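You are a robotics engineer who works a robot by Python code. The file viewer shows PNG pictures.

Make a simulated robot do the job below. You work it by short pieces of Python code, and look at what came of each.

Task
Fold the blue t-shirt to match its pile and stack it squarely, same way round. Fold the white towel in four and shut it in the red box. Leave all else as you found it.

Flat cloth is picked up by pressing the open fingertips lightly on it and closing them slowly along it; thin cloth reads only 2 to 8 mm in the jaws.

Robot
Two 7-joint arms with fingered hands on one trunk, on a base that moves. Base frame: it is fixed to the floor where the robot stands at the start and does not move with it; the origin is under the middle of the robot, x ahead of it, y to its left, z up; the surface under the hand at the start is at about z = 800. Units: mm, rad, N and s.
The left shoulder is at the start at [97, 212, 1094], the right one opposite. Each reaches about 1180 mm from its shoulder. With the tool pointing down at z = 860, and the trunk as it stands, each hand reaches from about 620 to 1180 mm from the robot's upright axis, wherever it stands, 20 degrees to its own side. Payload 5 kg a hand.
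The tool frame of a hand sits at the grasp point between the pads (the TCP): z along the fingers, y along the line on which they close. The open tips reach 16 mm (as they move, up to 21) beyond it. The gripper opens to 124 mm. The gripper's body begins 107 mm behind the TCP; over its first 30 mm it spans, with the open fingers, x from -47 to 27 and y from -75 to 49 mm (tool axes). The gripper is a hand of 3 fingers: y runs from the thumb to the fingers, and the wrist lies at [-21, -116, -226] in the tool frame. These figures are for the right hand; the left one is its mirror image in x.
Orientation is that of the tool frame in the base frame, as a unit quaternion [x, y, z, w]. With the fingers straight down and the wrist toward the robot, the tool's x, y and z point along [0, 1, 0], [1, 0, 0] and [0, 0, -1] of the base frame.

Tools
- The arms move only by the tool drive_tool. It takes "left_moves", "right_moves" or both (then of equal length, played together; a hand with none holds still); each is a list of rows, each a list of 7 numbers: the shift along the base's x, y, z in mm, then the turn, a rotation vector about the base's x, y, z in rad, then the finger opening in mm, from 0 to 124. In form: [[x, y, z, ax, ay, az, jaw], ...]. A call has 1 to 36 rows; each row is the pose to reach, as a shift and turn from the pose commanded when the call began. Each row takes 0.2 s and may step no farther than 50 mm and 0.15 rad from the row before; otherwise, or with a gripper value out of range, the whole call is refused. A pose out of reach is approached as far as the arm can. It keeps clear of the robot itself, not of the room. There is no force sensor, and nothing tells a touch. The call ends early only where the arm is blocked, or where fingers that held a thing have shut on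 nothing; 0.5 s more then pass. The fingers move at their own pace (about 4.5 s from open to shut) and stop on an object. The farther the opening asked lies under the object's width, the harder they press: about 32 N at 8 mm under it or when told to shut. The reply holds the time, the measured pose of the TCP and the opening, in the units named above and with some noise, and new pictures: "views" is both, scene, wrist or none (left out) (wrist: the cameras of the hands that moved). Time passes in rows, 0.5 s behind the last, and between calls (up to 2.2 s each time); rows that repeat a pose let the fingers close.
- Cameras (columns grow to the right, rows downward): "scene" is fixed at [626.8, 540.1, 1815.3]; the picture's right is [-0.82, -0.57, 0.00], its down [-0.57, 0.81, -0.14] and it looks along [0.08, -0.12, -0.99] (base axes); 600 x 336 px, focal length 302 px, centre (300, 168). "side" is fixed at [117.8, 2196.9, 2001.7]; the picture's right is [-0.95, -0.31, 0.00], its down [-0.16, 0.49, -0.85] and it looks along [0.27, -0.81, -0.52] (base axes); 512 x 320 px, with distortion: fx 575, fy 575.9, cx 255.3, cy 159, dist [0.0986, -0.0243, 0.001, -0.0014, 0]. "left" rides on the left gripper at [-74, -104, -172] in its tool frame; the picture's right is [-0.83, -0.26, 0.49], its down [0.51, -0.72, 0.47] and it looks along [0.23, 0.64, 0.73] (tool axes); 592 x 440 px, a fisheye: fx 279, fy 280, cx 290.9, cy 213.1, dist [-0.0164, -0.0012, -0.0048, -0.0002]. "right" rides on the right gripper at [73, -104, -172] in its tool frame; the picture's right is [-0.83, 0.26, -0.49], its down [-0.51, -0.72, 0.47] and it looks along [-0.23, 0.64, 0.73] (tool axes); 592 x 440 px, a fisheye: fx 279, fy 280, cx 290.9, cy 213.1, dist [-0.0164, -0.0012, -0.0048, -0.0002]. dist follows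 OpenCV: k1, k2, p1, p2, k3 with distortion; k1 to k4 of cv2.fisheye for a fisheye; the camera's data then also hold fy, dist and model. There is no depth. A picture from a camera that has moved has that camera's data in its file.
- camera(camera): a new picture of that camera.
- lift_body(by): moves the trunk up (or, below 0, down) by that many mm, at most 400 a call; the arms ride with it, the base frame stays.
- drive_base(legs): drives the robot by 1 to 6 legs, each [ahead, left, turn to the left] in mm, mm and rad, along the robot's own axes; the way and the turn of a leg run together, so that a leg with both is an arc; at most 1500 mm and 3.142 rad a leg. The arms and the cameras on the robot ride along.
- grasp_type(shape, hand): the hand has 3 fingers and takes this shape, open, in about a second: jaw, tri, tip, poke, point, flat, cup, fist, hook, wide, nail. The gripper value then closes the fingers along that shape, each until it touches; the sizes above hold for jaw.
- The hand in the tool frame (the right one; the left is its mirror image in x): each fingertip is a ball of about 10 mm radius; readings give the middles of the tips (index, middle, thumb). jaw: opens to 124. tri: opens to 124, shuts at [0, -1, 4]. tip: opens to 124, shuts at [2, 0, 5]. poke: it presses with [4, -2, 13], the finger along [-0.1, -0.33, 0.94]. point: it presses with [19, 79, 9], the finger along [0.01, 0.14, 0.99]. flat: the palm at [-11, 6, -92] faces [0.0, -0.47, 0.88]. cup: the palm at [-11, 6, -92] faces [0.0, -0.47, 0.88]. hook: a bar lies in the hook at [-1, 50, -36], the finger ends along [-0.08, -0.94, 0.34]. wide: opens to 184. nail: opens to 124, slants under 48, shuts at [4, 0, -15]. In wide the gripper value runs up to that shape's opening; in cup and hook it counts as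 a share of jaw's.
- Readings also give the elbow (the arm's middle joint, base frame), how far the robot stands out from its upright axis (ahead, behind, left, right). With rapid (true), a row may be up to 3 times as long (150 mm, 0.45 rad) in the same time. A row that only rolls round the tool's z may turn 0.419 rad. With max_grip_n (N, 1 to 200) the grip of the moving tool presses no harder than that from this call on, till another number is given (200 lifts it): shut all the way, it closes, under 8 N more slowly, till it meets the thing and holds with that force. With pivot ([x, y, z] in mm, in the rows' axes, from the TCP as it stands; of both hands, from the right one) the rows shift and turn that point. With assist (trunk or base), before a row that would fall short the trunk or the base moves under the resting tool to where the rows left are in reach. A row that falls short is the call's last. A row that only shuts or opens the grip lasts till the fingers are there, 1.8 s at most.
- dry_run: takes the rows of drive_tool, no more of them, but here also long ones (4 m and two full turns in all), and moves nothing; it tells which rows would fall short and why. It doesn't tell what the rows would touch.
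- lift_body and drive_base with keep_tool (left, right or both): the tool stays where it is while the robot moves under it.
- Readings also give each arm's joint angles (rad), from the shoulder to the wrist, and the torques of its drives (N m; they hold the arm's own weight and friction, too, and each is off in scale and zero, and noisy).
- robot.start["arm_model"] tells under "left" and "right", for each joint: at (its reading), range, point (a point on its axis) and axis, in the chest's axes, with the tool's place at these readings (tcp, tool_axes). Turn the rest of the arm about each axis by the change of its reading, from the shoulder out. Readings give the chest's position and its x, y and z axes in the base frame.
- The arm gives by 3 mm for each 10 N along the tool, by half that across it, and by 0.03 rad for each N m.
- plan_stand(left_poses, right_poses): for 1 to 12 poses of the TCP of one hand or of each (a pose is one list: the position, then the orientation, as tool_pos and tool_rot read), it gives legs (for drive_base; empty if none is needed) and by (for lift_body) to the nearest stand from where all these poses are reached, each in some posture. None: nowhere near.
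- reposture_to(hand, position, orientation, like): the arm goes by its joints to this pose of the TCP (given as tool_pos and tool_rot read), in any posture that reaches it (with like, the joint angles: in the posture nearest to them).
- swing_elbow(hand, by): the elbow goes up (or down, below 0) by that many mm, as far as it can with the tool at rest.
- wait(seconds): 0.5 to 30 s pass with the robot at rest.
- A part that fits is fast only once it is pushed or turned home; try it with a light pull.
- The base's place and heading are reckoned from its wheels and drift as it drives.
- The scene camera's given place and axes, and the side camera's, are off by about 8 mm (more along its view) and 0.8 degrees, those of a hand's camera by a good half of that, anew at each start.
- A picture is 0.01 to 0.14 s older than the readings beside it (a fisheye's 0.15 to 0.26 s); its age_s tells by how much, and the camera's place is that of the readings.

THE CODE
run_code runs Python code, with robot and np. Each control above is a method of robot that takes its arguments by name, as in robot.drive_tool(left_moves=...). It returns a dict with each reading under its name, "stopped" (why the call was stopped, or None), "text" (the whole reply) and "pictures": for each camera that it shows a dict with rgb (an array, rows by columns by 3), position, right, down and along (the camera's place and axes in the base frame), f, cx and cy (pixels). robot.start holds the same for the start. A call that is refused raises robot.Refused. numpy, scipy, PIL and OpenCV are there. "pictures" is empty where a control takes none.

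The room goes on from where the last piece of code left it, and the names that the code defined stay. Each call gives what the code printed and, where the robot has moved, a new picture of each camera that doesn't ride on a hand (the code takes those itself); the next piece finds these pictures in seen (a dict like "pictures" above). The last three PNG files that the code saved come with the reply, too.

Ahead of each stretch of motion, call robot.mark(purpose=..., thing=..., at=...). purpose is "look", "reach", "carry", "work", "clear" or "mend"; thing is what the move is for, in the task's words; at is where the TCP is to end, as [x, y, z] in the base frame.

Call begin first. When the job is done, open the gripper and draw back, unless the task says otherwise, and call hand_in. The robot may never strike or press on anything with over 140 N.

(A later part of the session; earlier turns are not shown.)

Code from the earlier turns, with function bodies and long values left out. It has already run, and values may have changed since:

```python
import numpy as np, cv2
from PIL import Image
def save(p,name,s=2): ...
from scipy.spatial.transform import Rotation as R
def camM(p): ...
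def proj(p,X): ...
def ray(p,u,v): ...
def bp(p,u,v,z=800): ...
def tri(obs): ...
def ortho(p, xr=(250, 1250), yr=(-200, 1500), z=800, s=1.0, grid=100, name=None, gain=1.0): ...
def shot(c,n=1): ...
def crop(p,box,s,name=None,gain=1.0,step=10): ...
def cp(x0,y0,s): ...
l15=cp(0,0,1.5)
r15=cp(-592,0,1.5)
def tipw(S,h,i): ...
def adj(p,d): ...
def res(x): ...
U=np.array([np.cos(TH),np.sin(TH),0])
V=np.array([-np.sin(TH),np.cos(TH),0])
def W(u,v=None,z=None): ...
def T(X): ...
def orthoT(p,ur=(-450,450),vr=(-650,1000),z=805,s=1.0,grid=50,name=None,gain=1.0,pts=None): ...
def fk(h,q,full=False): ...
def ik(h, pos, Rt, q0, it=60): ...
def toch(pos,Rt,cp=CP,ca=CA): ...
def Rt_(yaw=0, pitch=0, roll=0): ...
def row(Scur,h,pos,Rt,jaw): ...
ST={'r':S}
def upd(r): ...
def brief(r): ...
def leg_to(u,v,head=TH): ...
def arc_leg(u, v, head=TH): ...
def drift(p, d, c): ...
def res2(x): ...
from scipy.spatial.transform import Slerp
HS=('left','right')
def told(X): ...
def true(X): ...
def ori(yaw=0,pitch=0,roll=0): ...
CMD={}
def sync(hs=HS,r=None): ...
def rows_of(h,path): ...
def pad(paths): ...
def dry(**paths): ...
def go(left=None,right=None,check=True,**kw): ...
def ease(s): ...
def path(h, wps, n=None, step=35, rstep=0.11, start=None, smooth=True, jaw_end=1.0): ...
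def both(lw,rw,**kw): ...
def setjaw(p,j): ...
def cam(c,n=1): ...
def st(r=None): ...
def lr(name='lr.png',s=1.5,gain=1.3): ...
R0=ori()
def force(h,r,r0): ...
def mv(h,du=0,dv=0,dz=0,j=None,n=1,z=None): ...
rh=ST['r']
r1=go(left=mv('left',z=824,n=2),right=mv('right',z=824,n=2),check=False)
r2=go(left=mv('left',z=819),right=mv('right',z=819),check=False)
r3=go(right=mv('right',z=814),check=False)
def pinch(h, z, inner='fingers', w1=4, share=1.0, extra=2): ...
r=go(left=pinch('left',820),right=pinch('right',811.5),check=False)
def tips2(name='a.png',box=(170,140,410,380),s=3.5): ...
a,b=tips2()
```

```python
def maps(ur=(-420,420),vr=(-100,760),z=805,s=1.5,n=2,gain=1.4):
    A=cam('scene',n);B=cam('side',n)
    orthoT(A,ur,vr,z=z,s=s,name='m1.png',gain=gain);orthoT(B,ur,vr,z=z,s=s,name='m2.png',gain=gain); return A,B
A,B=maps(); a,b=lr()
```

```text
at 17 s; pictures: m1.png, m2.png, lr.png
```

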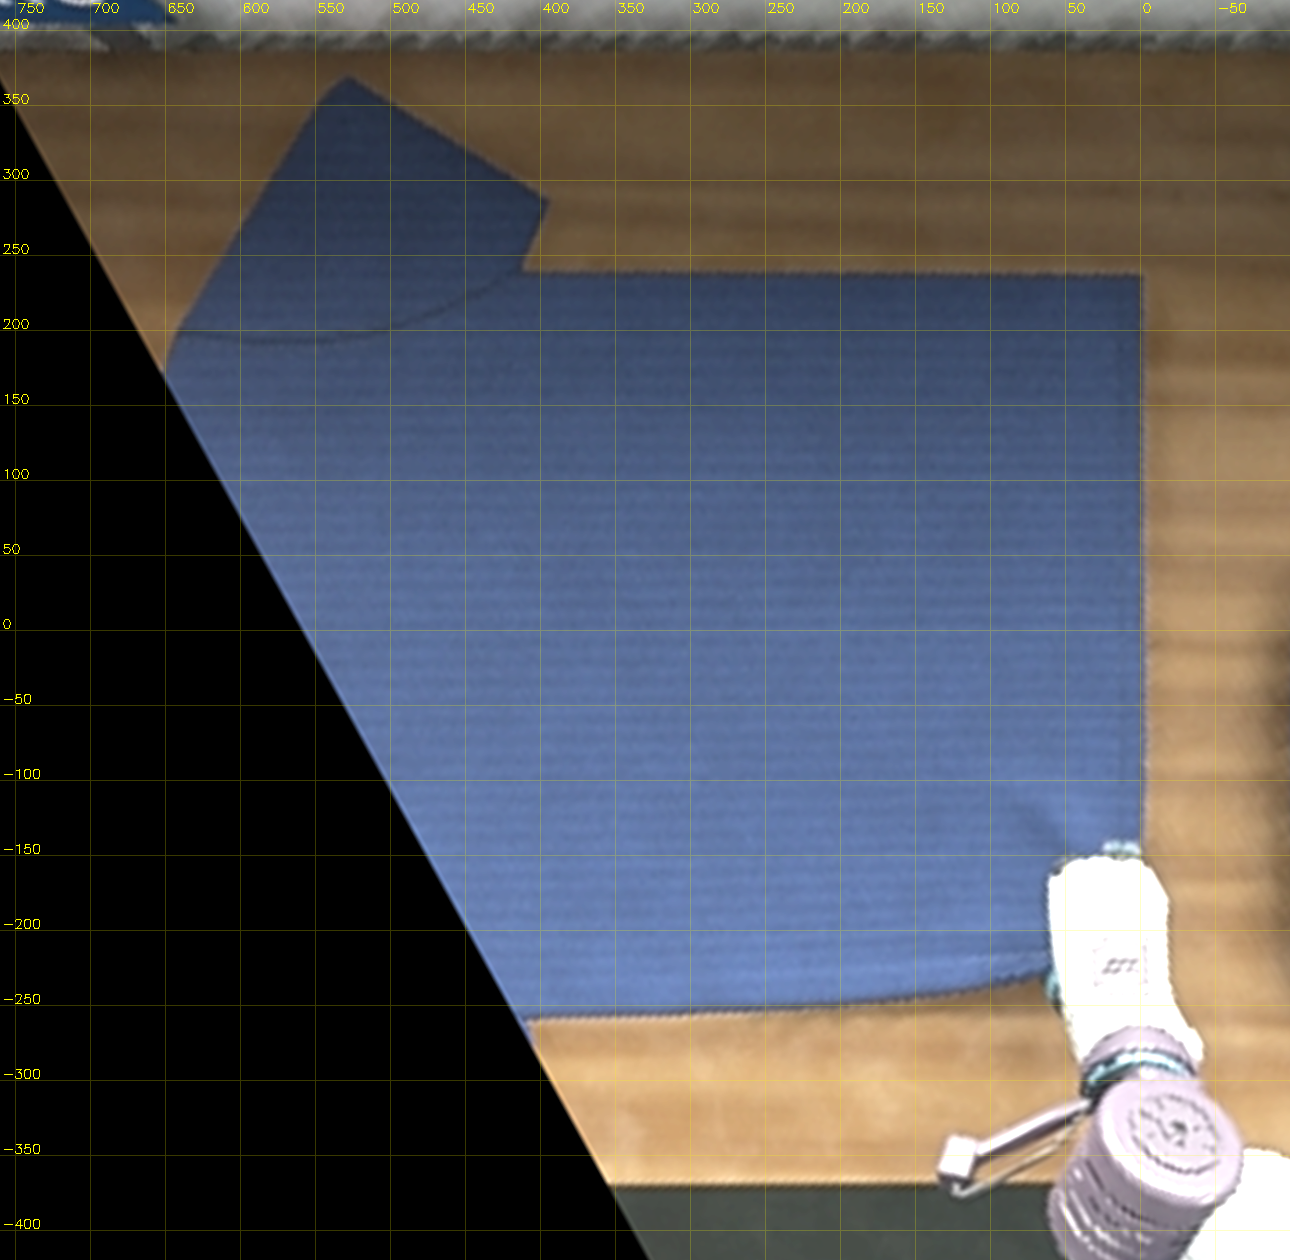

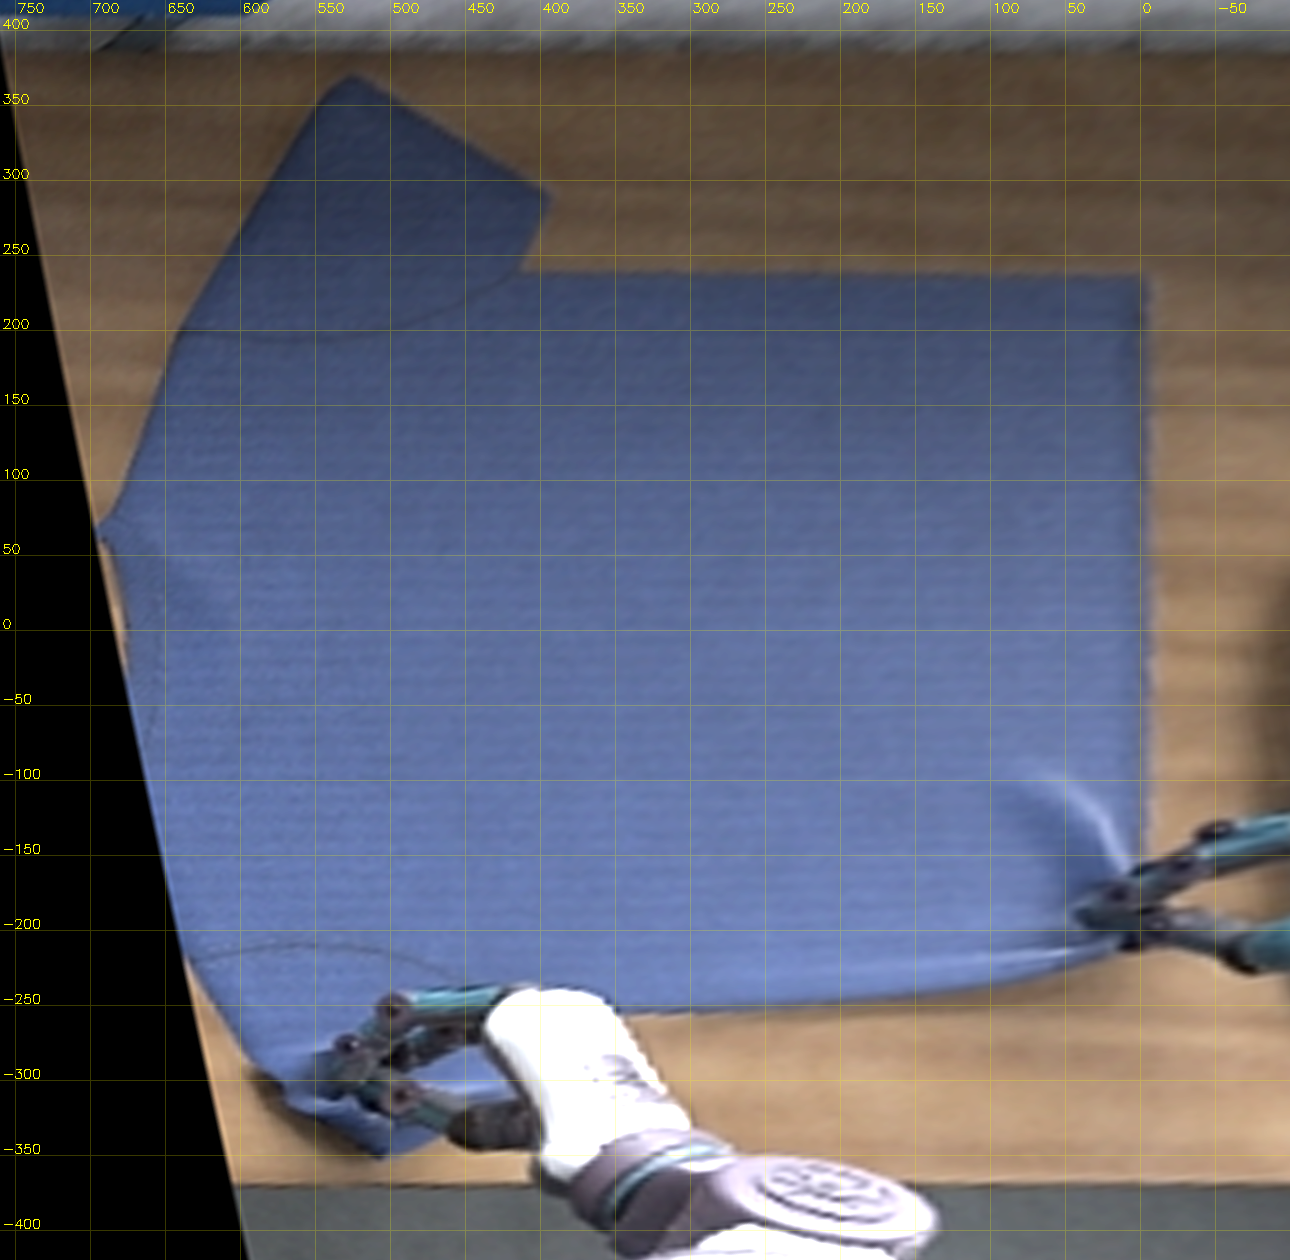

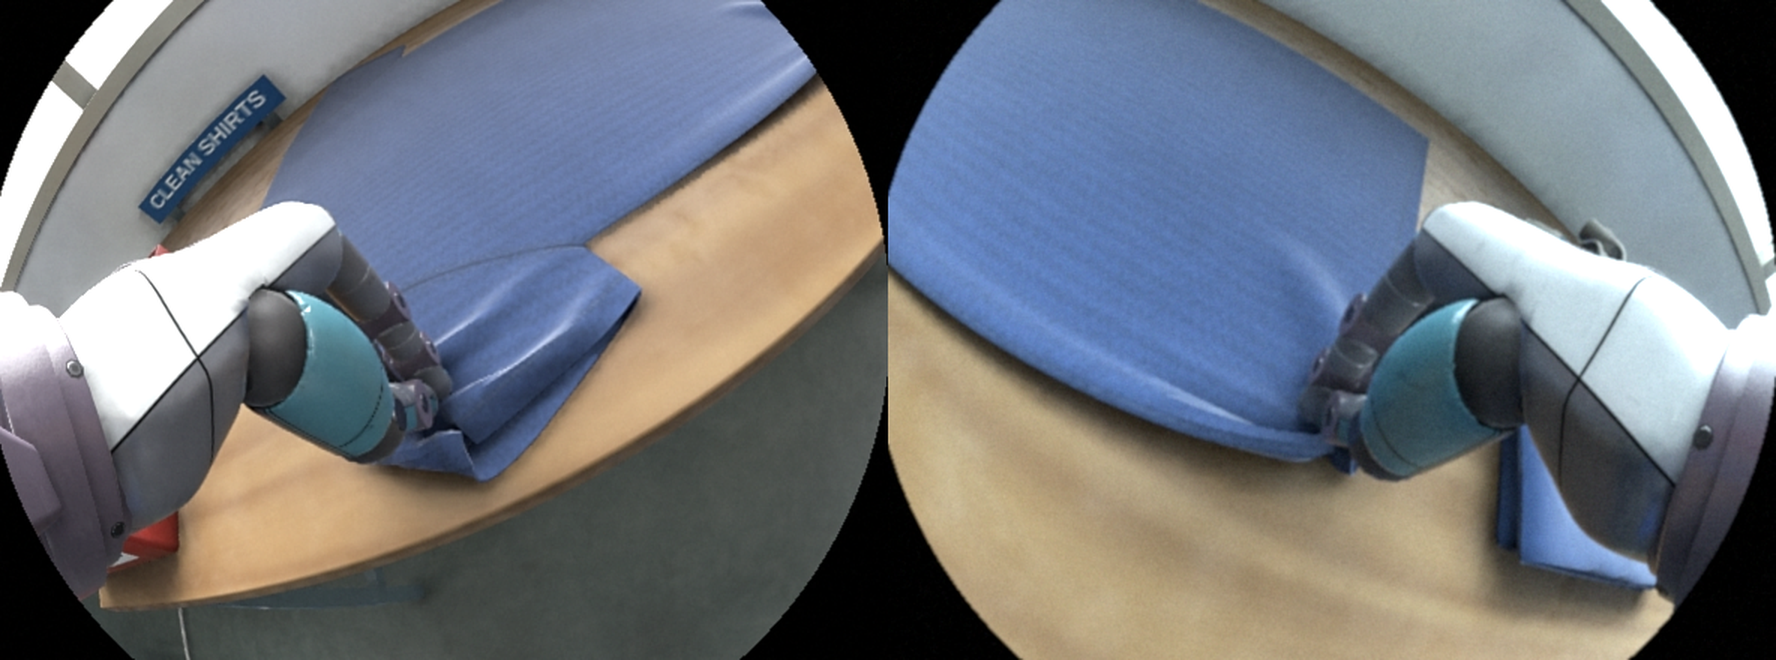

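```python
def arcpath(h,d_fold,end,H,n,axis=0,rot=None,delay=0.0,bulge=1.0):
    p,Rr,j=CMD[h]; end=np.array(end,float); sl=Slerp([0,1],R.concatenate([Rr,rot or Rr])); out=[]
    for k in range(1,n+1):
        s=np.clip((k/n-delay)/(1-delay),0,1); s=0.5*s+0.5*ease(s)
        x=0.6*s+0.4*(1-np.cos(np.pi*s))/2
        q=p+(end-p)*x; q[2]+=H*np.sin(np.pi*s)**bulge
        out.append((q,sl(ease(s)),j))
    return out
Re=ori(0,-0.4)
pl=dict(left=arcpath('left',0,(-10,520,842),118,18,rot=Re,bulge=1.15),right=arcpath('right',0,(-117,29,834),34,18,rot=Re,bulge=0.8))
for h in HS: print(np.array([p[0] for p in pl[h]])[:,[0,2]].round(0).tolist())
robot.mark(purpose='work',thing='blue t-shirt',at=W(-10,520,842).tolist())
r=go(**pl); st()
A,B=maps(); a,b=lr()
```

```text
[[-297.0, 829.0], [-289.0, 842.0], [-278.0, 859.0], [-264.0, 879.0], [-247.0, 899.0], [-227.0, 917.0], [-205.0, 933.0], [-181.0, 944.0], [-156.0, 949.0], [-132.0, 948.0], [-108.0, 940.0], [-86.0, 928.0], [-66.0, 912.0], [-49.0, 895.0], [-35.0, 878.0], [-24.0, 862.0], [-16.0, 850.0], [-10.0, 842.0]]
[[-192.0, 817.0], [-190.0, 823.0], [-187.0, 829.0], [-184.0, 835.0], [-179.0, 840.0], [-174.0, 846.0], [-168.0, 850.0], [-162.0, 854.0], [-156.0, 857.0], [-149.0, 858.0], [-143.0, 858.0], [-137.0, 857.0], [-132.0, 854.0], [-127.0, 851.0], [-124.0, 847.0], [-121.0, 843.0], [-119.0, 839.0], [-117.0, 834.0]]
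STOPPED stopped in row 14 (left hand): the held thing left the tool; the commanded pose is now the measured one
t: 20.4
left_tool_pos: [635.4, 1024.6, 906.7]
left_tool_rot: [0.652, 0.737, -0.132, -0.116]
left_gripper_width: 0.0
left_shape: jaw
left_fingertips: [[-9.2, 4.7, 5.0], [14.9, 2.0, 3.3], [0.7, -6.1, 2.0]]
left_joint angles: [-0.51, 2.473, 0.953, 1.339, 1.836, -1.087, 0.545]
left_joint torques: [41.68, 8.45, 16.03, -7.66, -0.3, 0.57, 0.08]
left_elbow: [187.0, 1168.1, 1243.1]
right_tool_pos: [626.8, 528.9, 853.0]
right_tool_rot: [0.652, 0.738, -0.13, -0.116]
right_gripper_width: 0.0
right_shape: jaw
right_fingertips: [[8.8, 3.3, 3.8], [-16.0, 7.8, 5.4], [-3.0, 2.0, -0.4]]
right_joint angles: [2.2
t 20.4 stopped in row 14 (left hand): the held thing left the tool; the commanded pose is now the measured one
  left at [-61.5 520.1 906.7] cmd [-61.5 520.1 906.7] w 0.0 tq [41.68, 8.45, 16.03, -7.66, -0.3, 0.57, 0.08] tips [[-9.2, 4.7, 5.0], [14.9, 2.0, 3.3], [0.7, -6.1, 2.0]]
  right at [-130.1   29.1  853. ] cmd [-130.1   29.1  853. ] w 0.0 tq [38.97, -0.12, 19.96, -1.93, -0.47, 0.44, 0.0] tips [[8.8, 3.3, 3.8], [-16.0, 7.8, 5.4], [-3.0, 2.0, -0.4]]
at 20 s; pictures: scene, side, m1.png, m2.png, lr.png
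```

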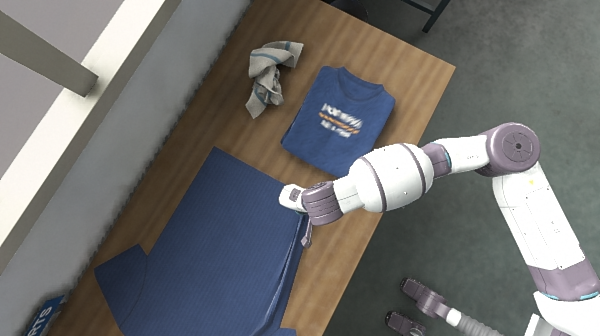

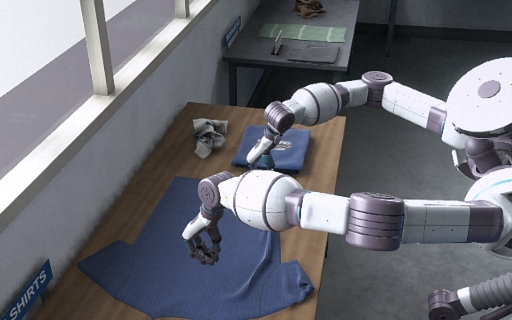

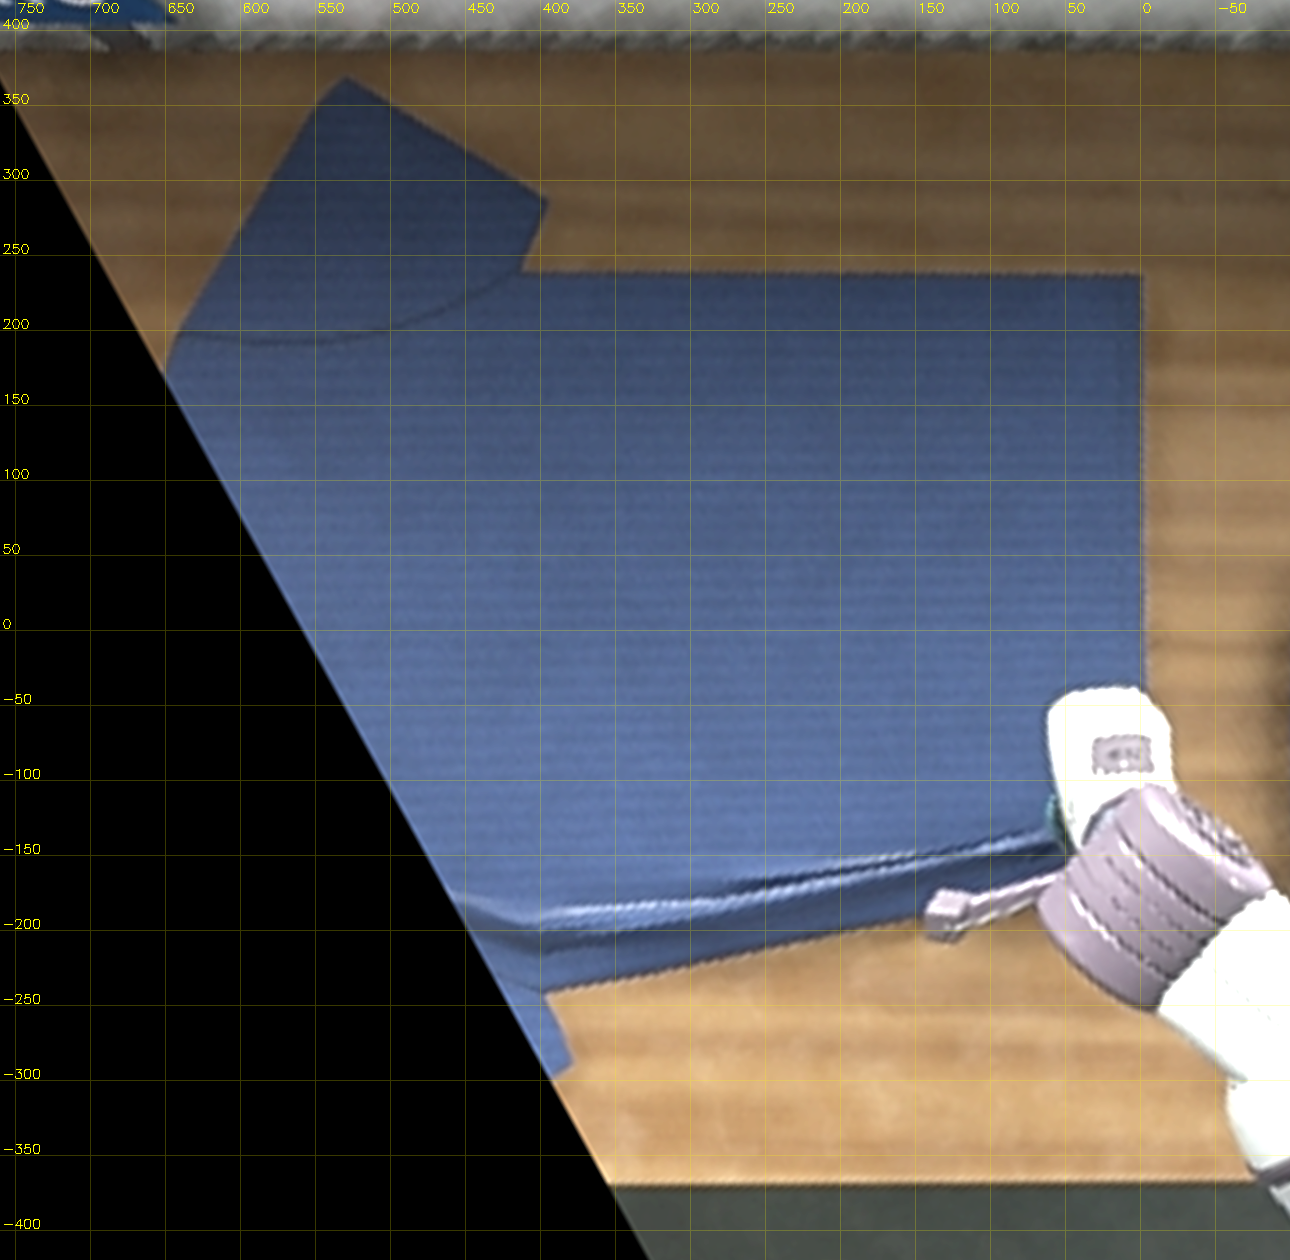

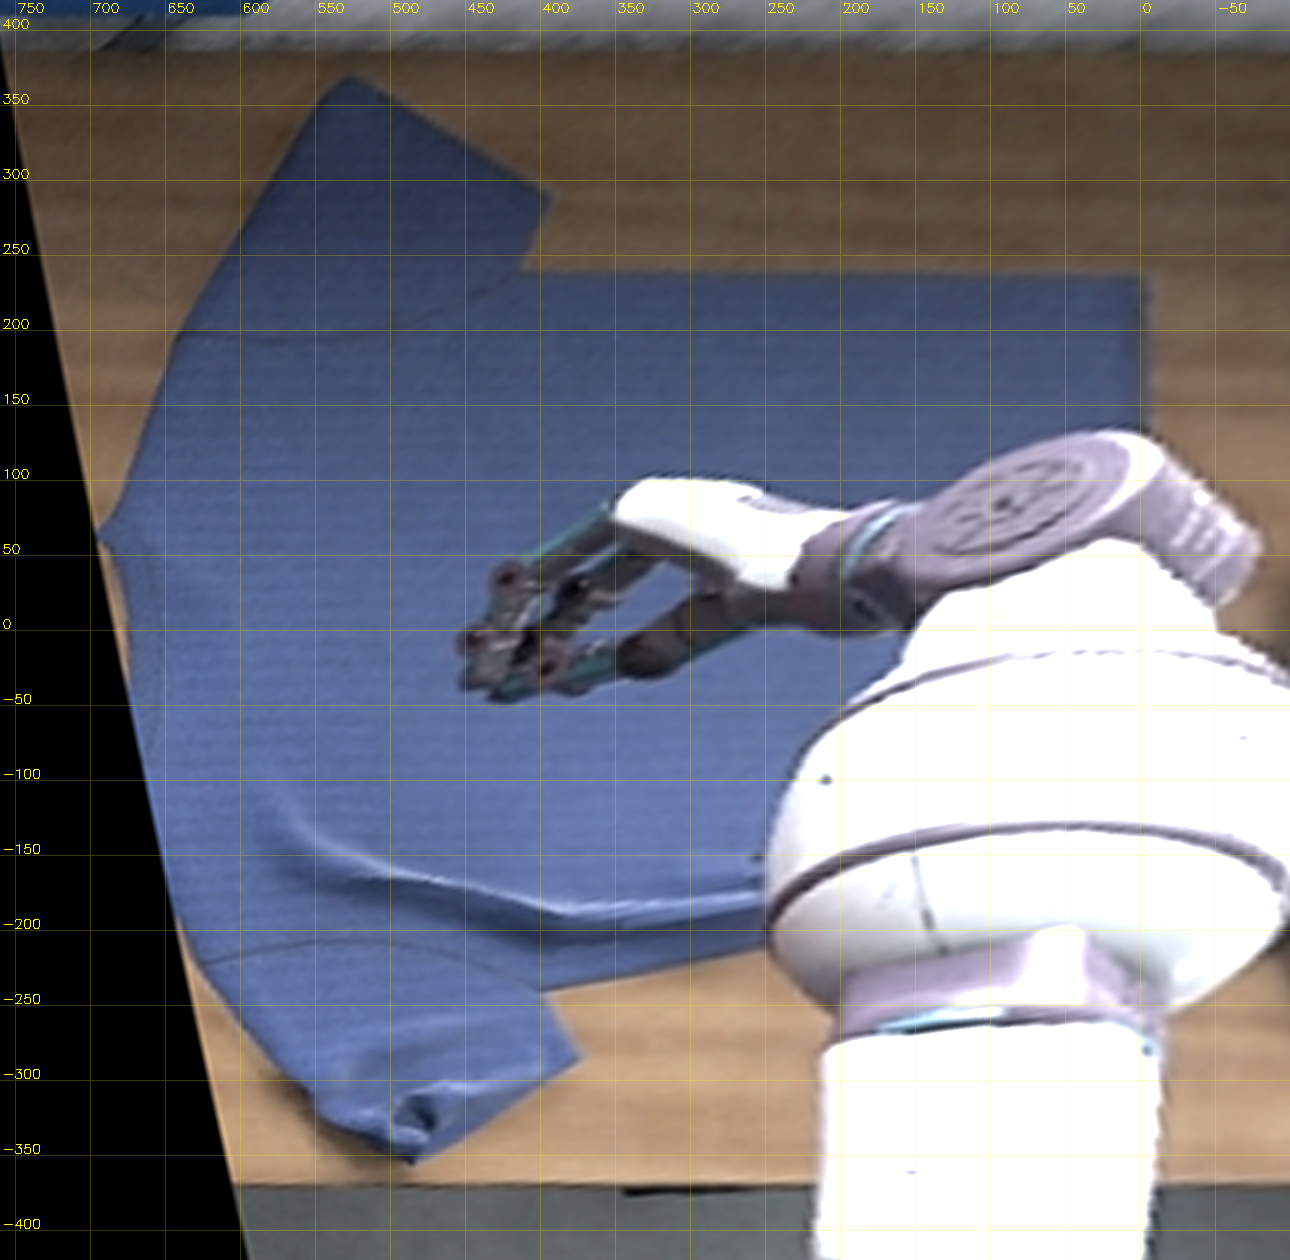

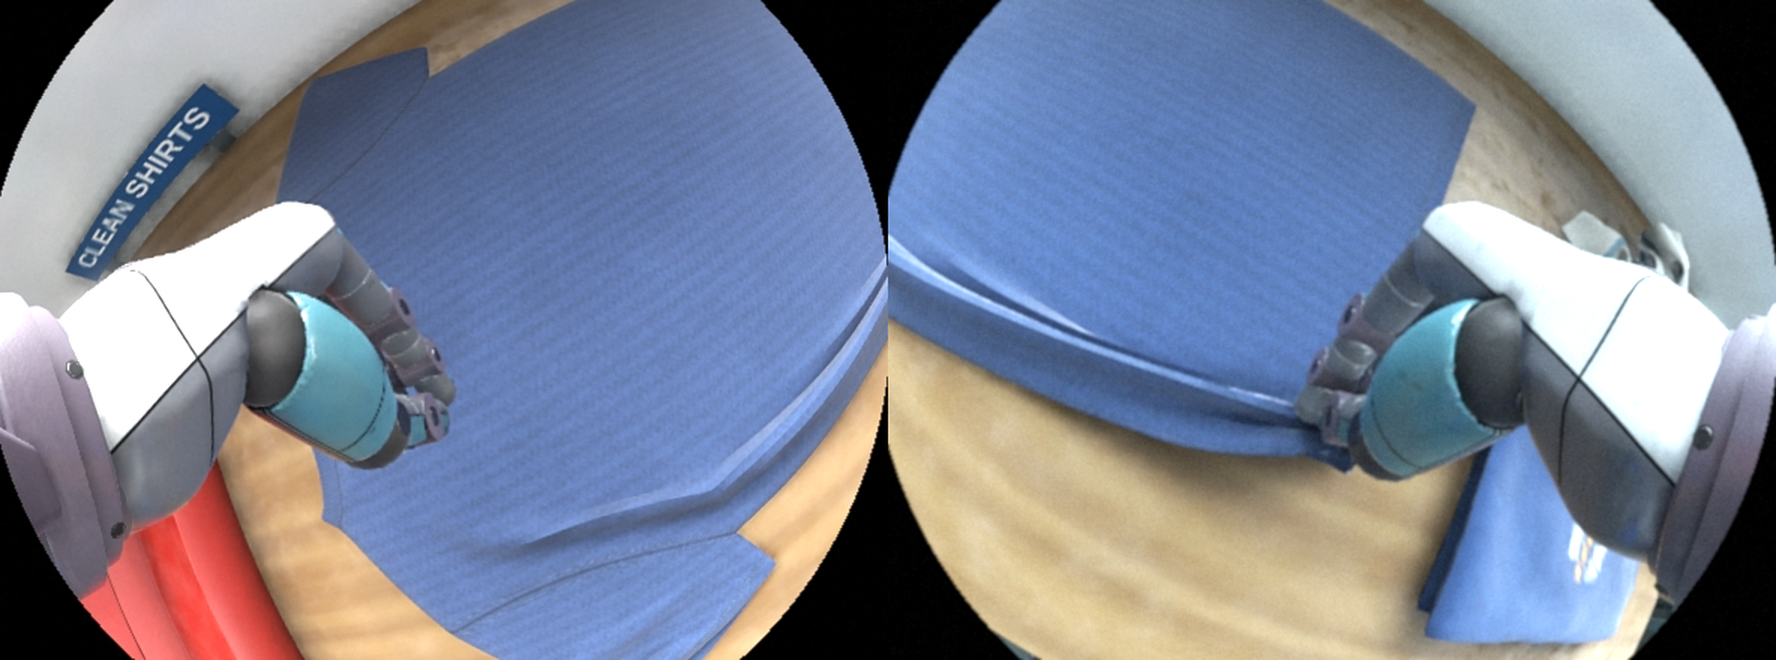

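```python
a=cam('left',2);b=cam('right',3);B=cam('side',3)
crop(b,(200,200,360,340),8,'a.png',1.5)
crop(B,(170,130,335,320),6,'b.png',1.4)
crop(a,(200,300,592,440),4,'c.png',1.3)
print(ST['r']['text'])
```

```text
t: 20.4
left_tool_pos: [635.4, 1024.6, 906.7]
left_tool_rot: [0.652, 0.737, -0.132, -0.116]
left_gripper_width: 0.0
left_shape: jaw
left_fingertips: [[-9.2, 4.7, 5.0], [14.9, 2.0, 3.3], [0.7, -6.1, 2.0]]
left_joint angles: [-0.51, 2.473, 0.953, 1.339, 1.836, -1.087, 0.545]
left_joint torques: [41.68, 8.45, 16.03, -7.66, -0.3, 0.57, 0.08]
left_elbow: [187.0, 1168.1, 1243.1]
right_tool_pos: [626.8, 528.9, 853.0]
right_tool_rot: [0.652, 0.738, -0.13, -0.116]
right_gripper_width: 0.0
right_shape: jaw
right_fingertips: [[8.8, 3.3, 3.8], [-16.0, 7.8, 5.4], [-3.0, 2.0, -0.4]]
right_joint angles: [2.203, 0.819, -1.566, 1.655, 1.354, -1.391, 0.881]
right_joint torques: [38.97, -0.12, 19.96, -1.93, -0.47, 0.44, 0.0]
right_elbow: [324.9, 156.0, 1097.9]
left joints allow a turn about the tool's z of: [1.222, -0.873]
right joints allow a turn about the tool's z of: [2.269, -2.269]
trunk travel left (down, up): [-284.0, 279.0]
robot x, y, heading: [-198.5, 619.2, 0.155]
stands out: [970.0, 300.0, 580.0, 620.0]
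chest position: [-119.9, 631.8, 1107.0]
chest axes: [[0.8037, 0.1193, -0.583], [-0.147, 0.9891, -0.0001], [0.5766, 0.0858, 0.8125]]
stopped in row 14 (left hand): the held thing left the tool; the commanded pose is now the measured one
at 20 s; pictures: a.png, b.png, c.png
```

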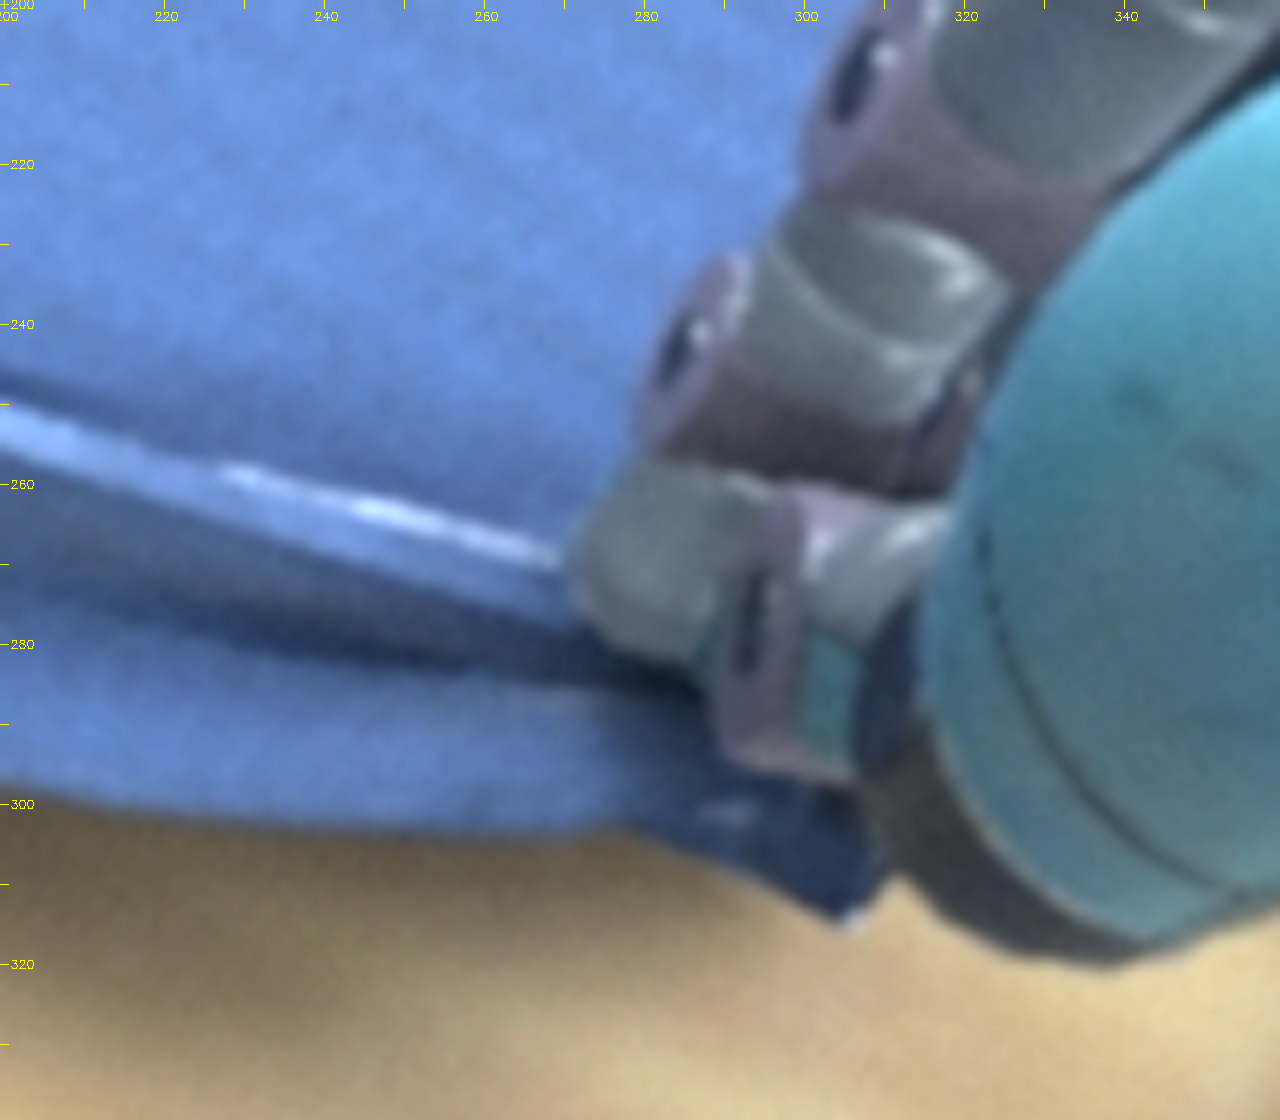

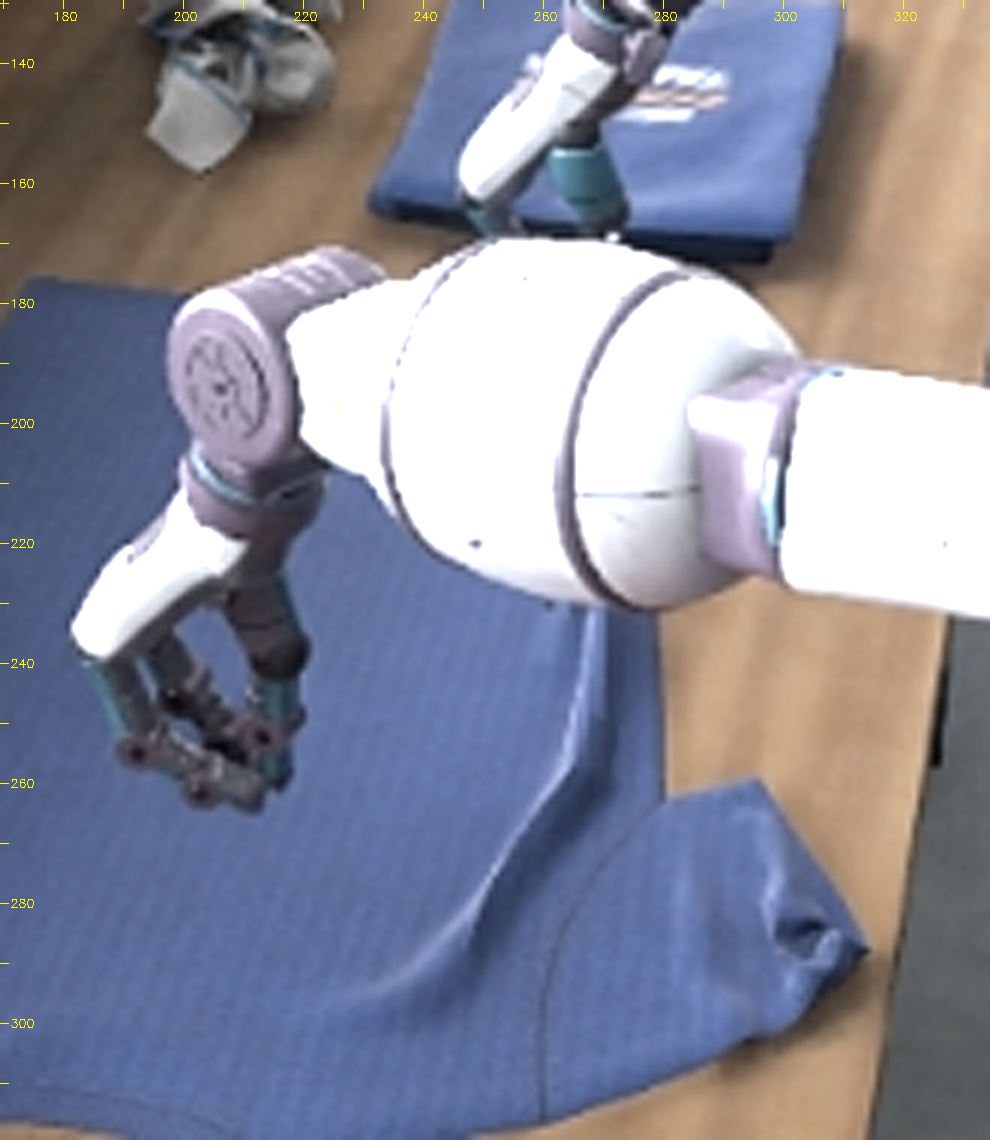

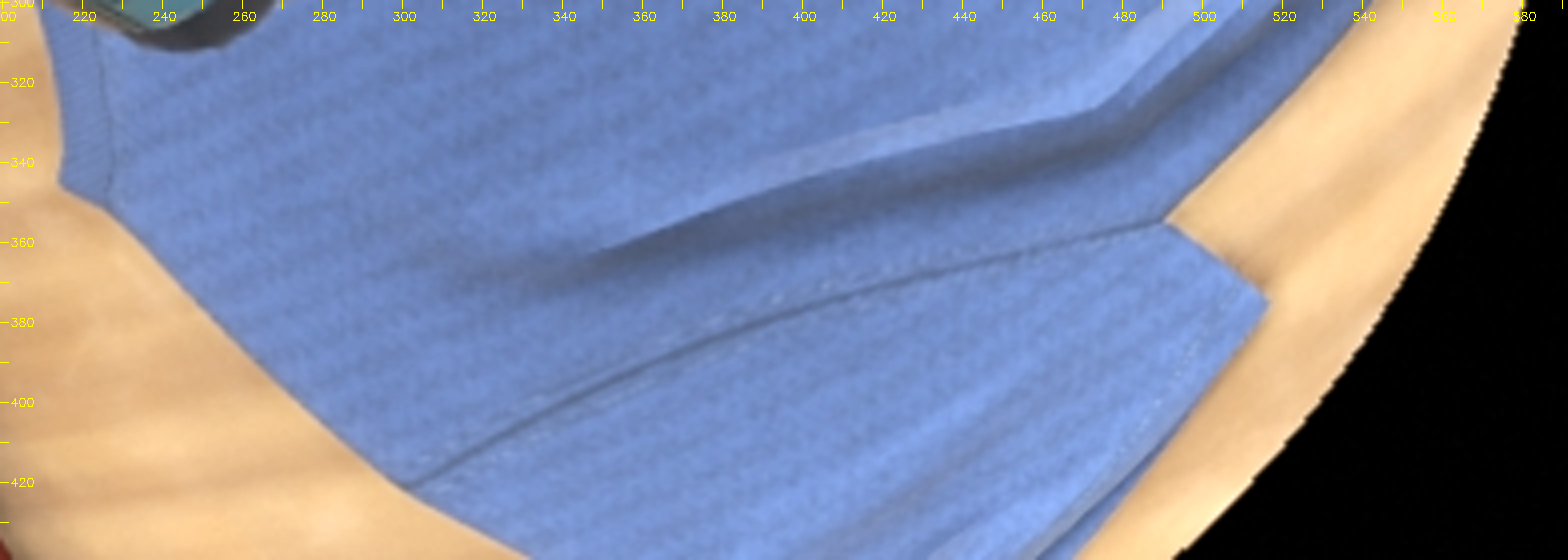

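```python
CMD['right']=(CMD['right'][0],CMD['right'][1],0)
p=setjaw(path('left',[((-290,500,890),R0,72),((-300,500,858),R0,72)],n=13),72)
robot.mark(purpose='mend',thing='blue t-shirt',at=W(-300,500,820).tolist())
r=go(left=p); st(); print(r['left_joint angles'],r['left_elbow'])
a=cam('left',2); B=cam('side',2)
crop(a,(170,130,470,400),4.5,'a.png',1.3)
orthoT(a,(-400,-150),(330,680),z=808,s=4,name='b.png',gain=1.3,pts=[T(true(tipw(r,'left',i))) for i in range(3)])
crop(B,(240,230,335,320),10,'c.png',1.4)
```

```text
t 23.6 
  left at [-298.2  499.7  857.3] cmd [-300.  500.  858.] w 73.7 tq [23.82, 13.69, 17.27, -2.66, -1.05, 0.25, 0.29] tips [[-7.7, 46.4, 5.4], [16.5, 46.6, 5.1], [0.3, -47.3, 4.2]]
  right at [-129.2   28.8  852.2] cmd [-130.1   29.1  853. ] w 0.0 tq [38.39, -0.95, 19.99, -2.15, -0.44, 0.39, -0.06] tips [[8.8, 3.3, 3.8], [-16.0, 7.8, 5.4], [-3.0, 2.0, -0.4]]
[-0.272, 2.009, 0.754, 2.306, 0.984, -0.988, 1.325] [-5.8, 1290.1, 1217.1]
at 24 s; pictures: scene, side, a.png, b.png, c.png
```

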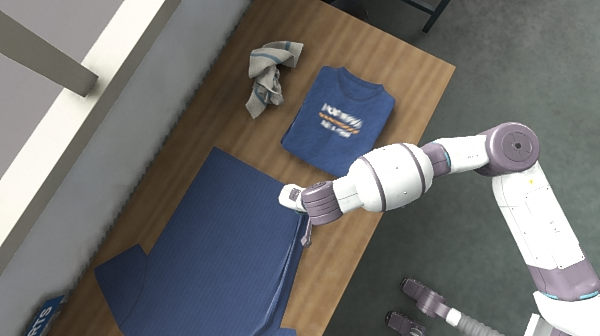

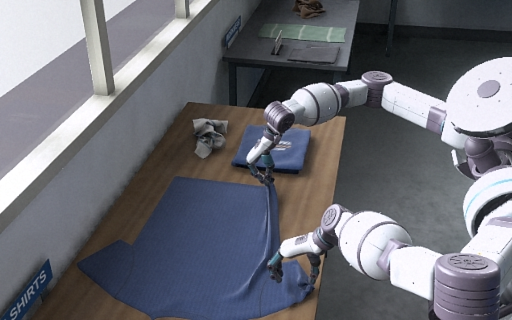

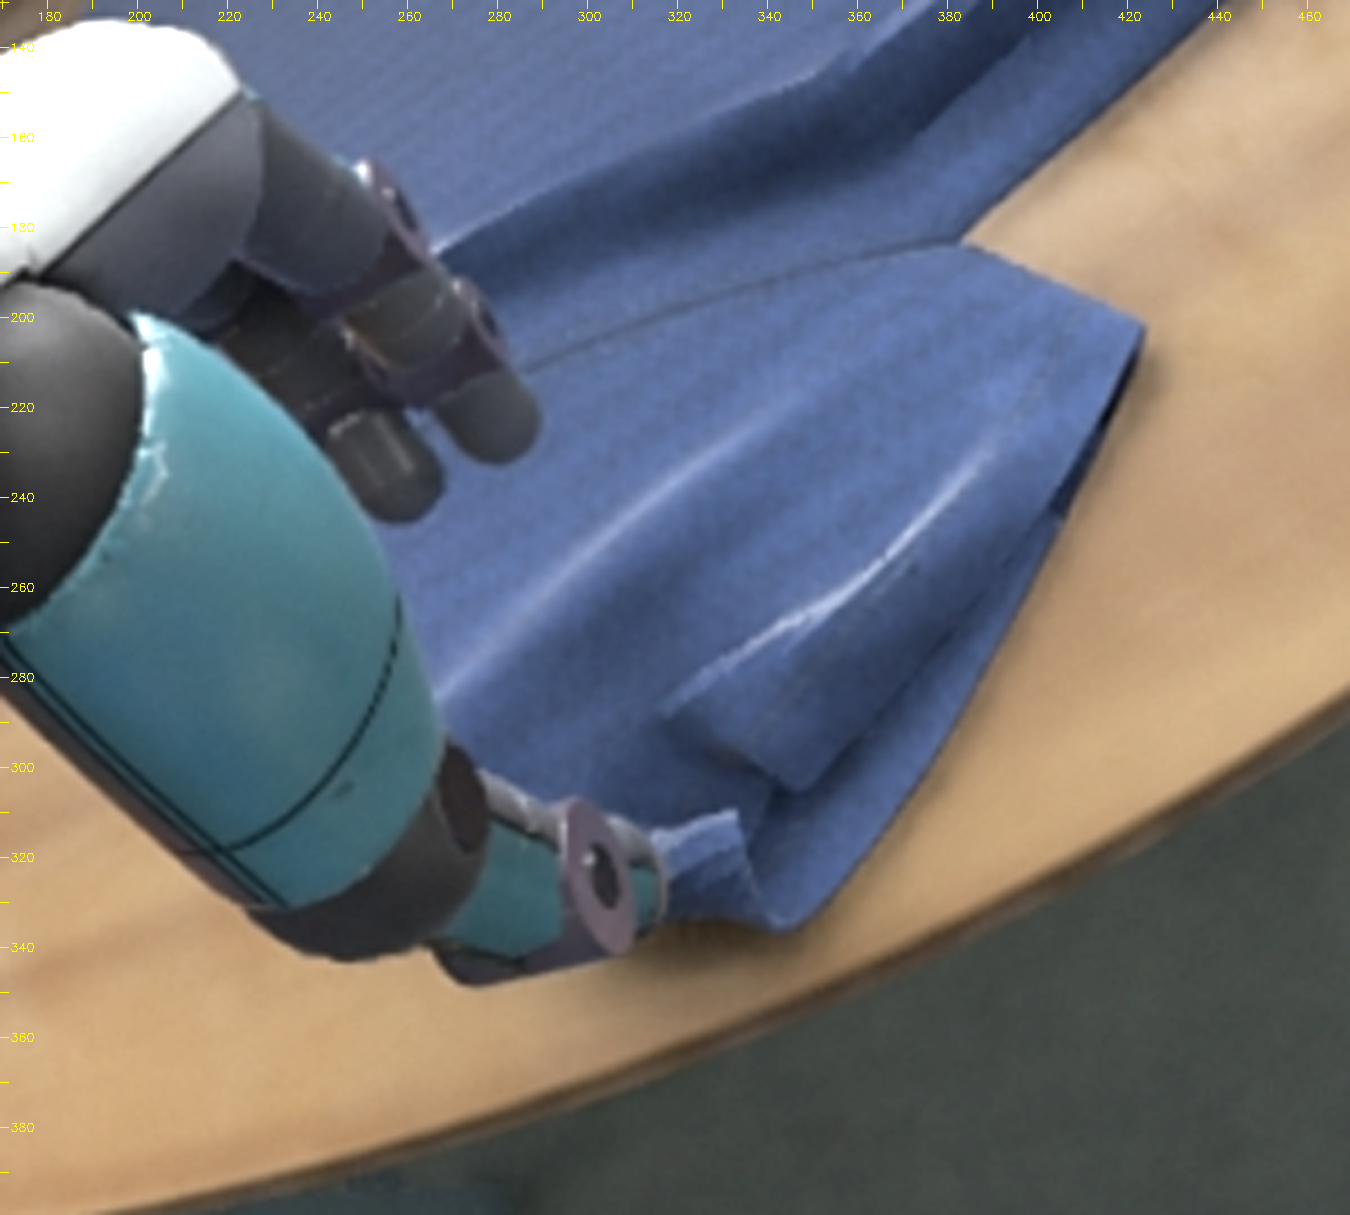

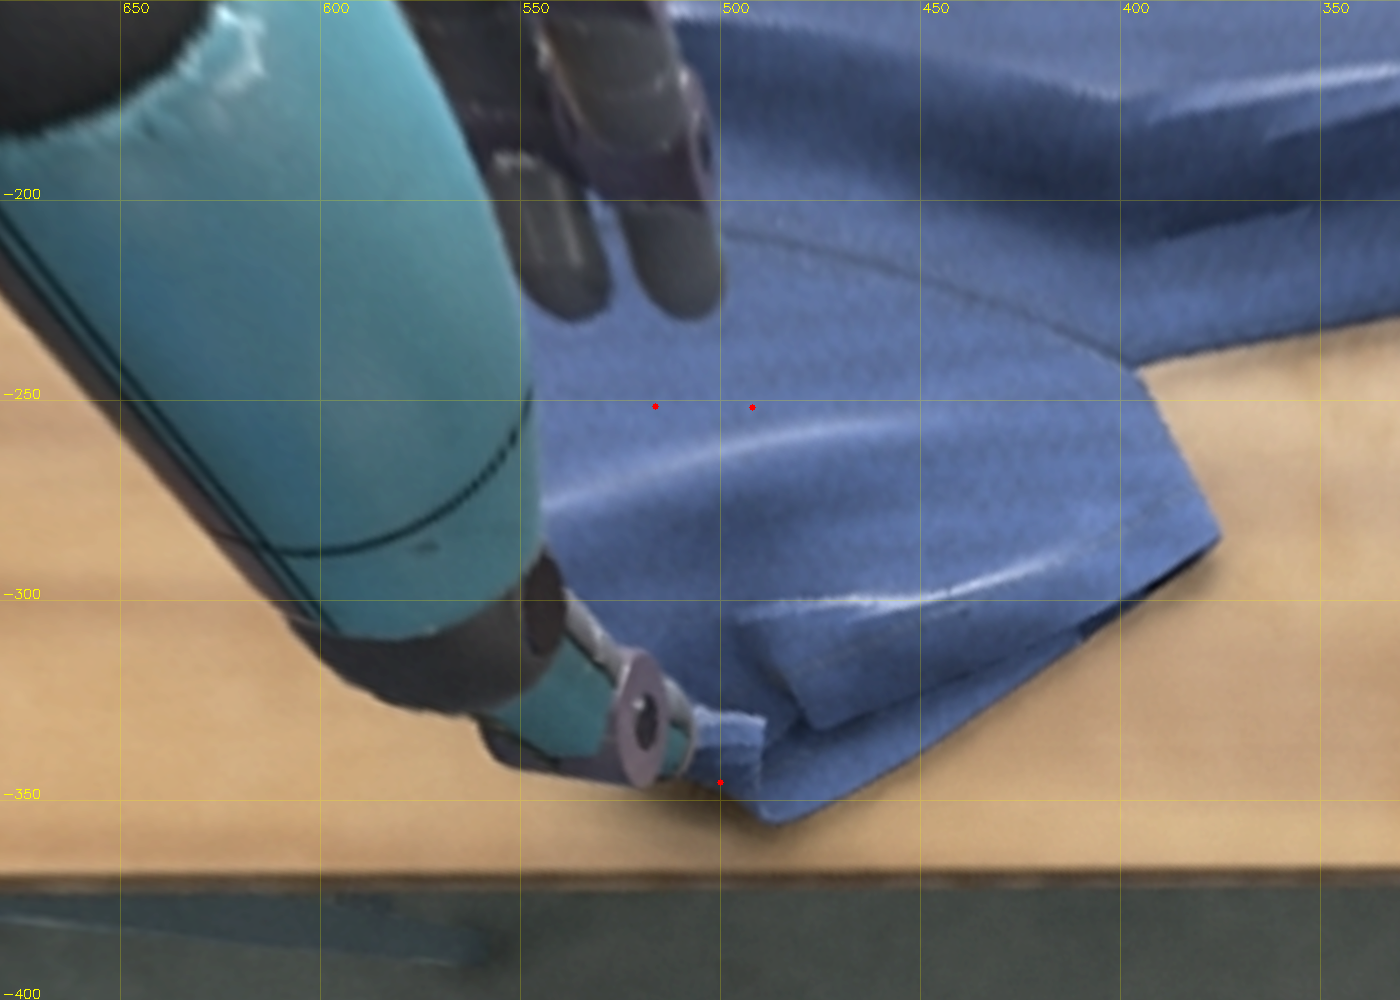

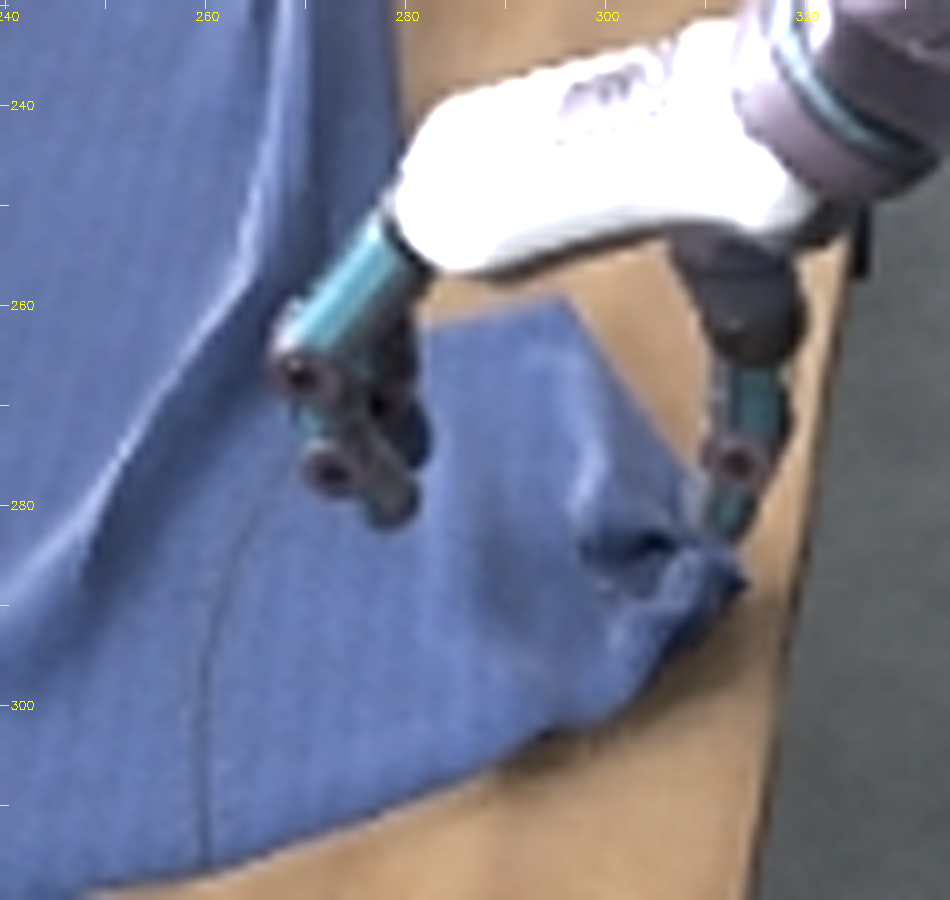

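```python
ra=ST['r']
r=go(left=path('left',[((-309,520,848),R0,72),((-309,520,819),R0,72)],n=4)); st(); print(force('left',r,ra).round(1))
a=cam('left',2); crop(a,(170,130,470,400),4,'a.png',1.3)
```

```text
t 24.8 
  left at [-307.6  519.4  822.3] cmd [-309.  520.  819.] w 73.7 tq [18.86, 13.89, 11.41, -1.33, -0.06, -0.14, 0.14] tips [[-7.7, 46.4, 5.4], [15.8, 46.4, 3.8], [0.3, -47.3, 4.2]]
  right at [-129.9   29.   852.5] cmd [-130.1   29.1  853. ] w 0.0 tq [38.65, -0.48, 20.62, -2.07, -0.36, 0.4, -0.03] tips [[8.8, 3.3, 3.8], [-16.0, 7.8, 5.4], [-3.0, 2.0, -0.4]]
[1.7 0.4 9.6]
at 25 s; pictures: scene, side, a.png
```

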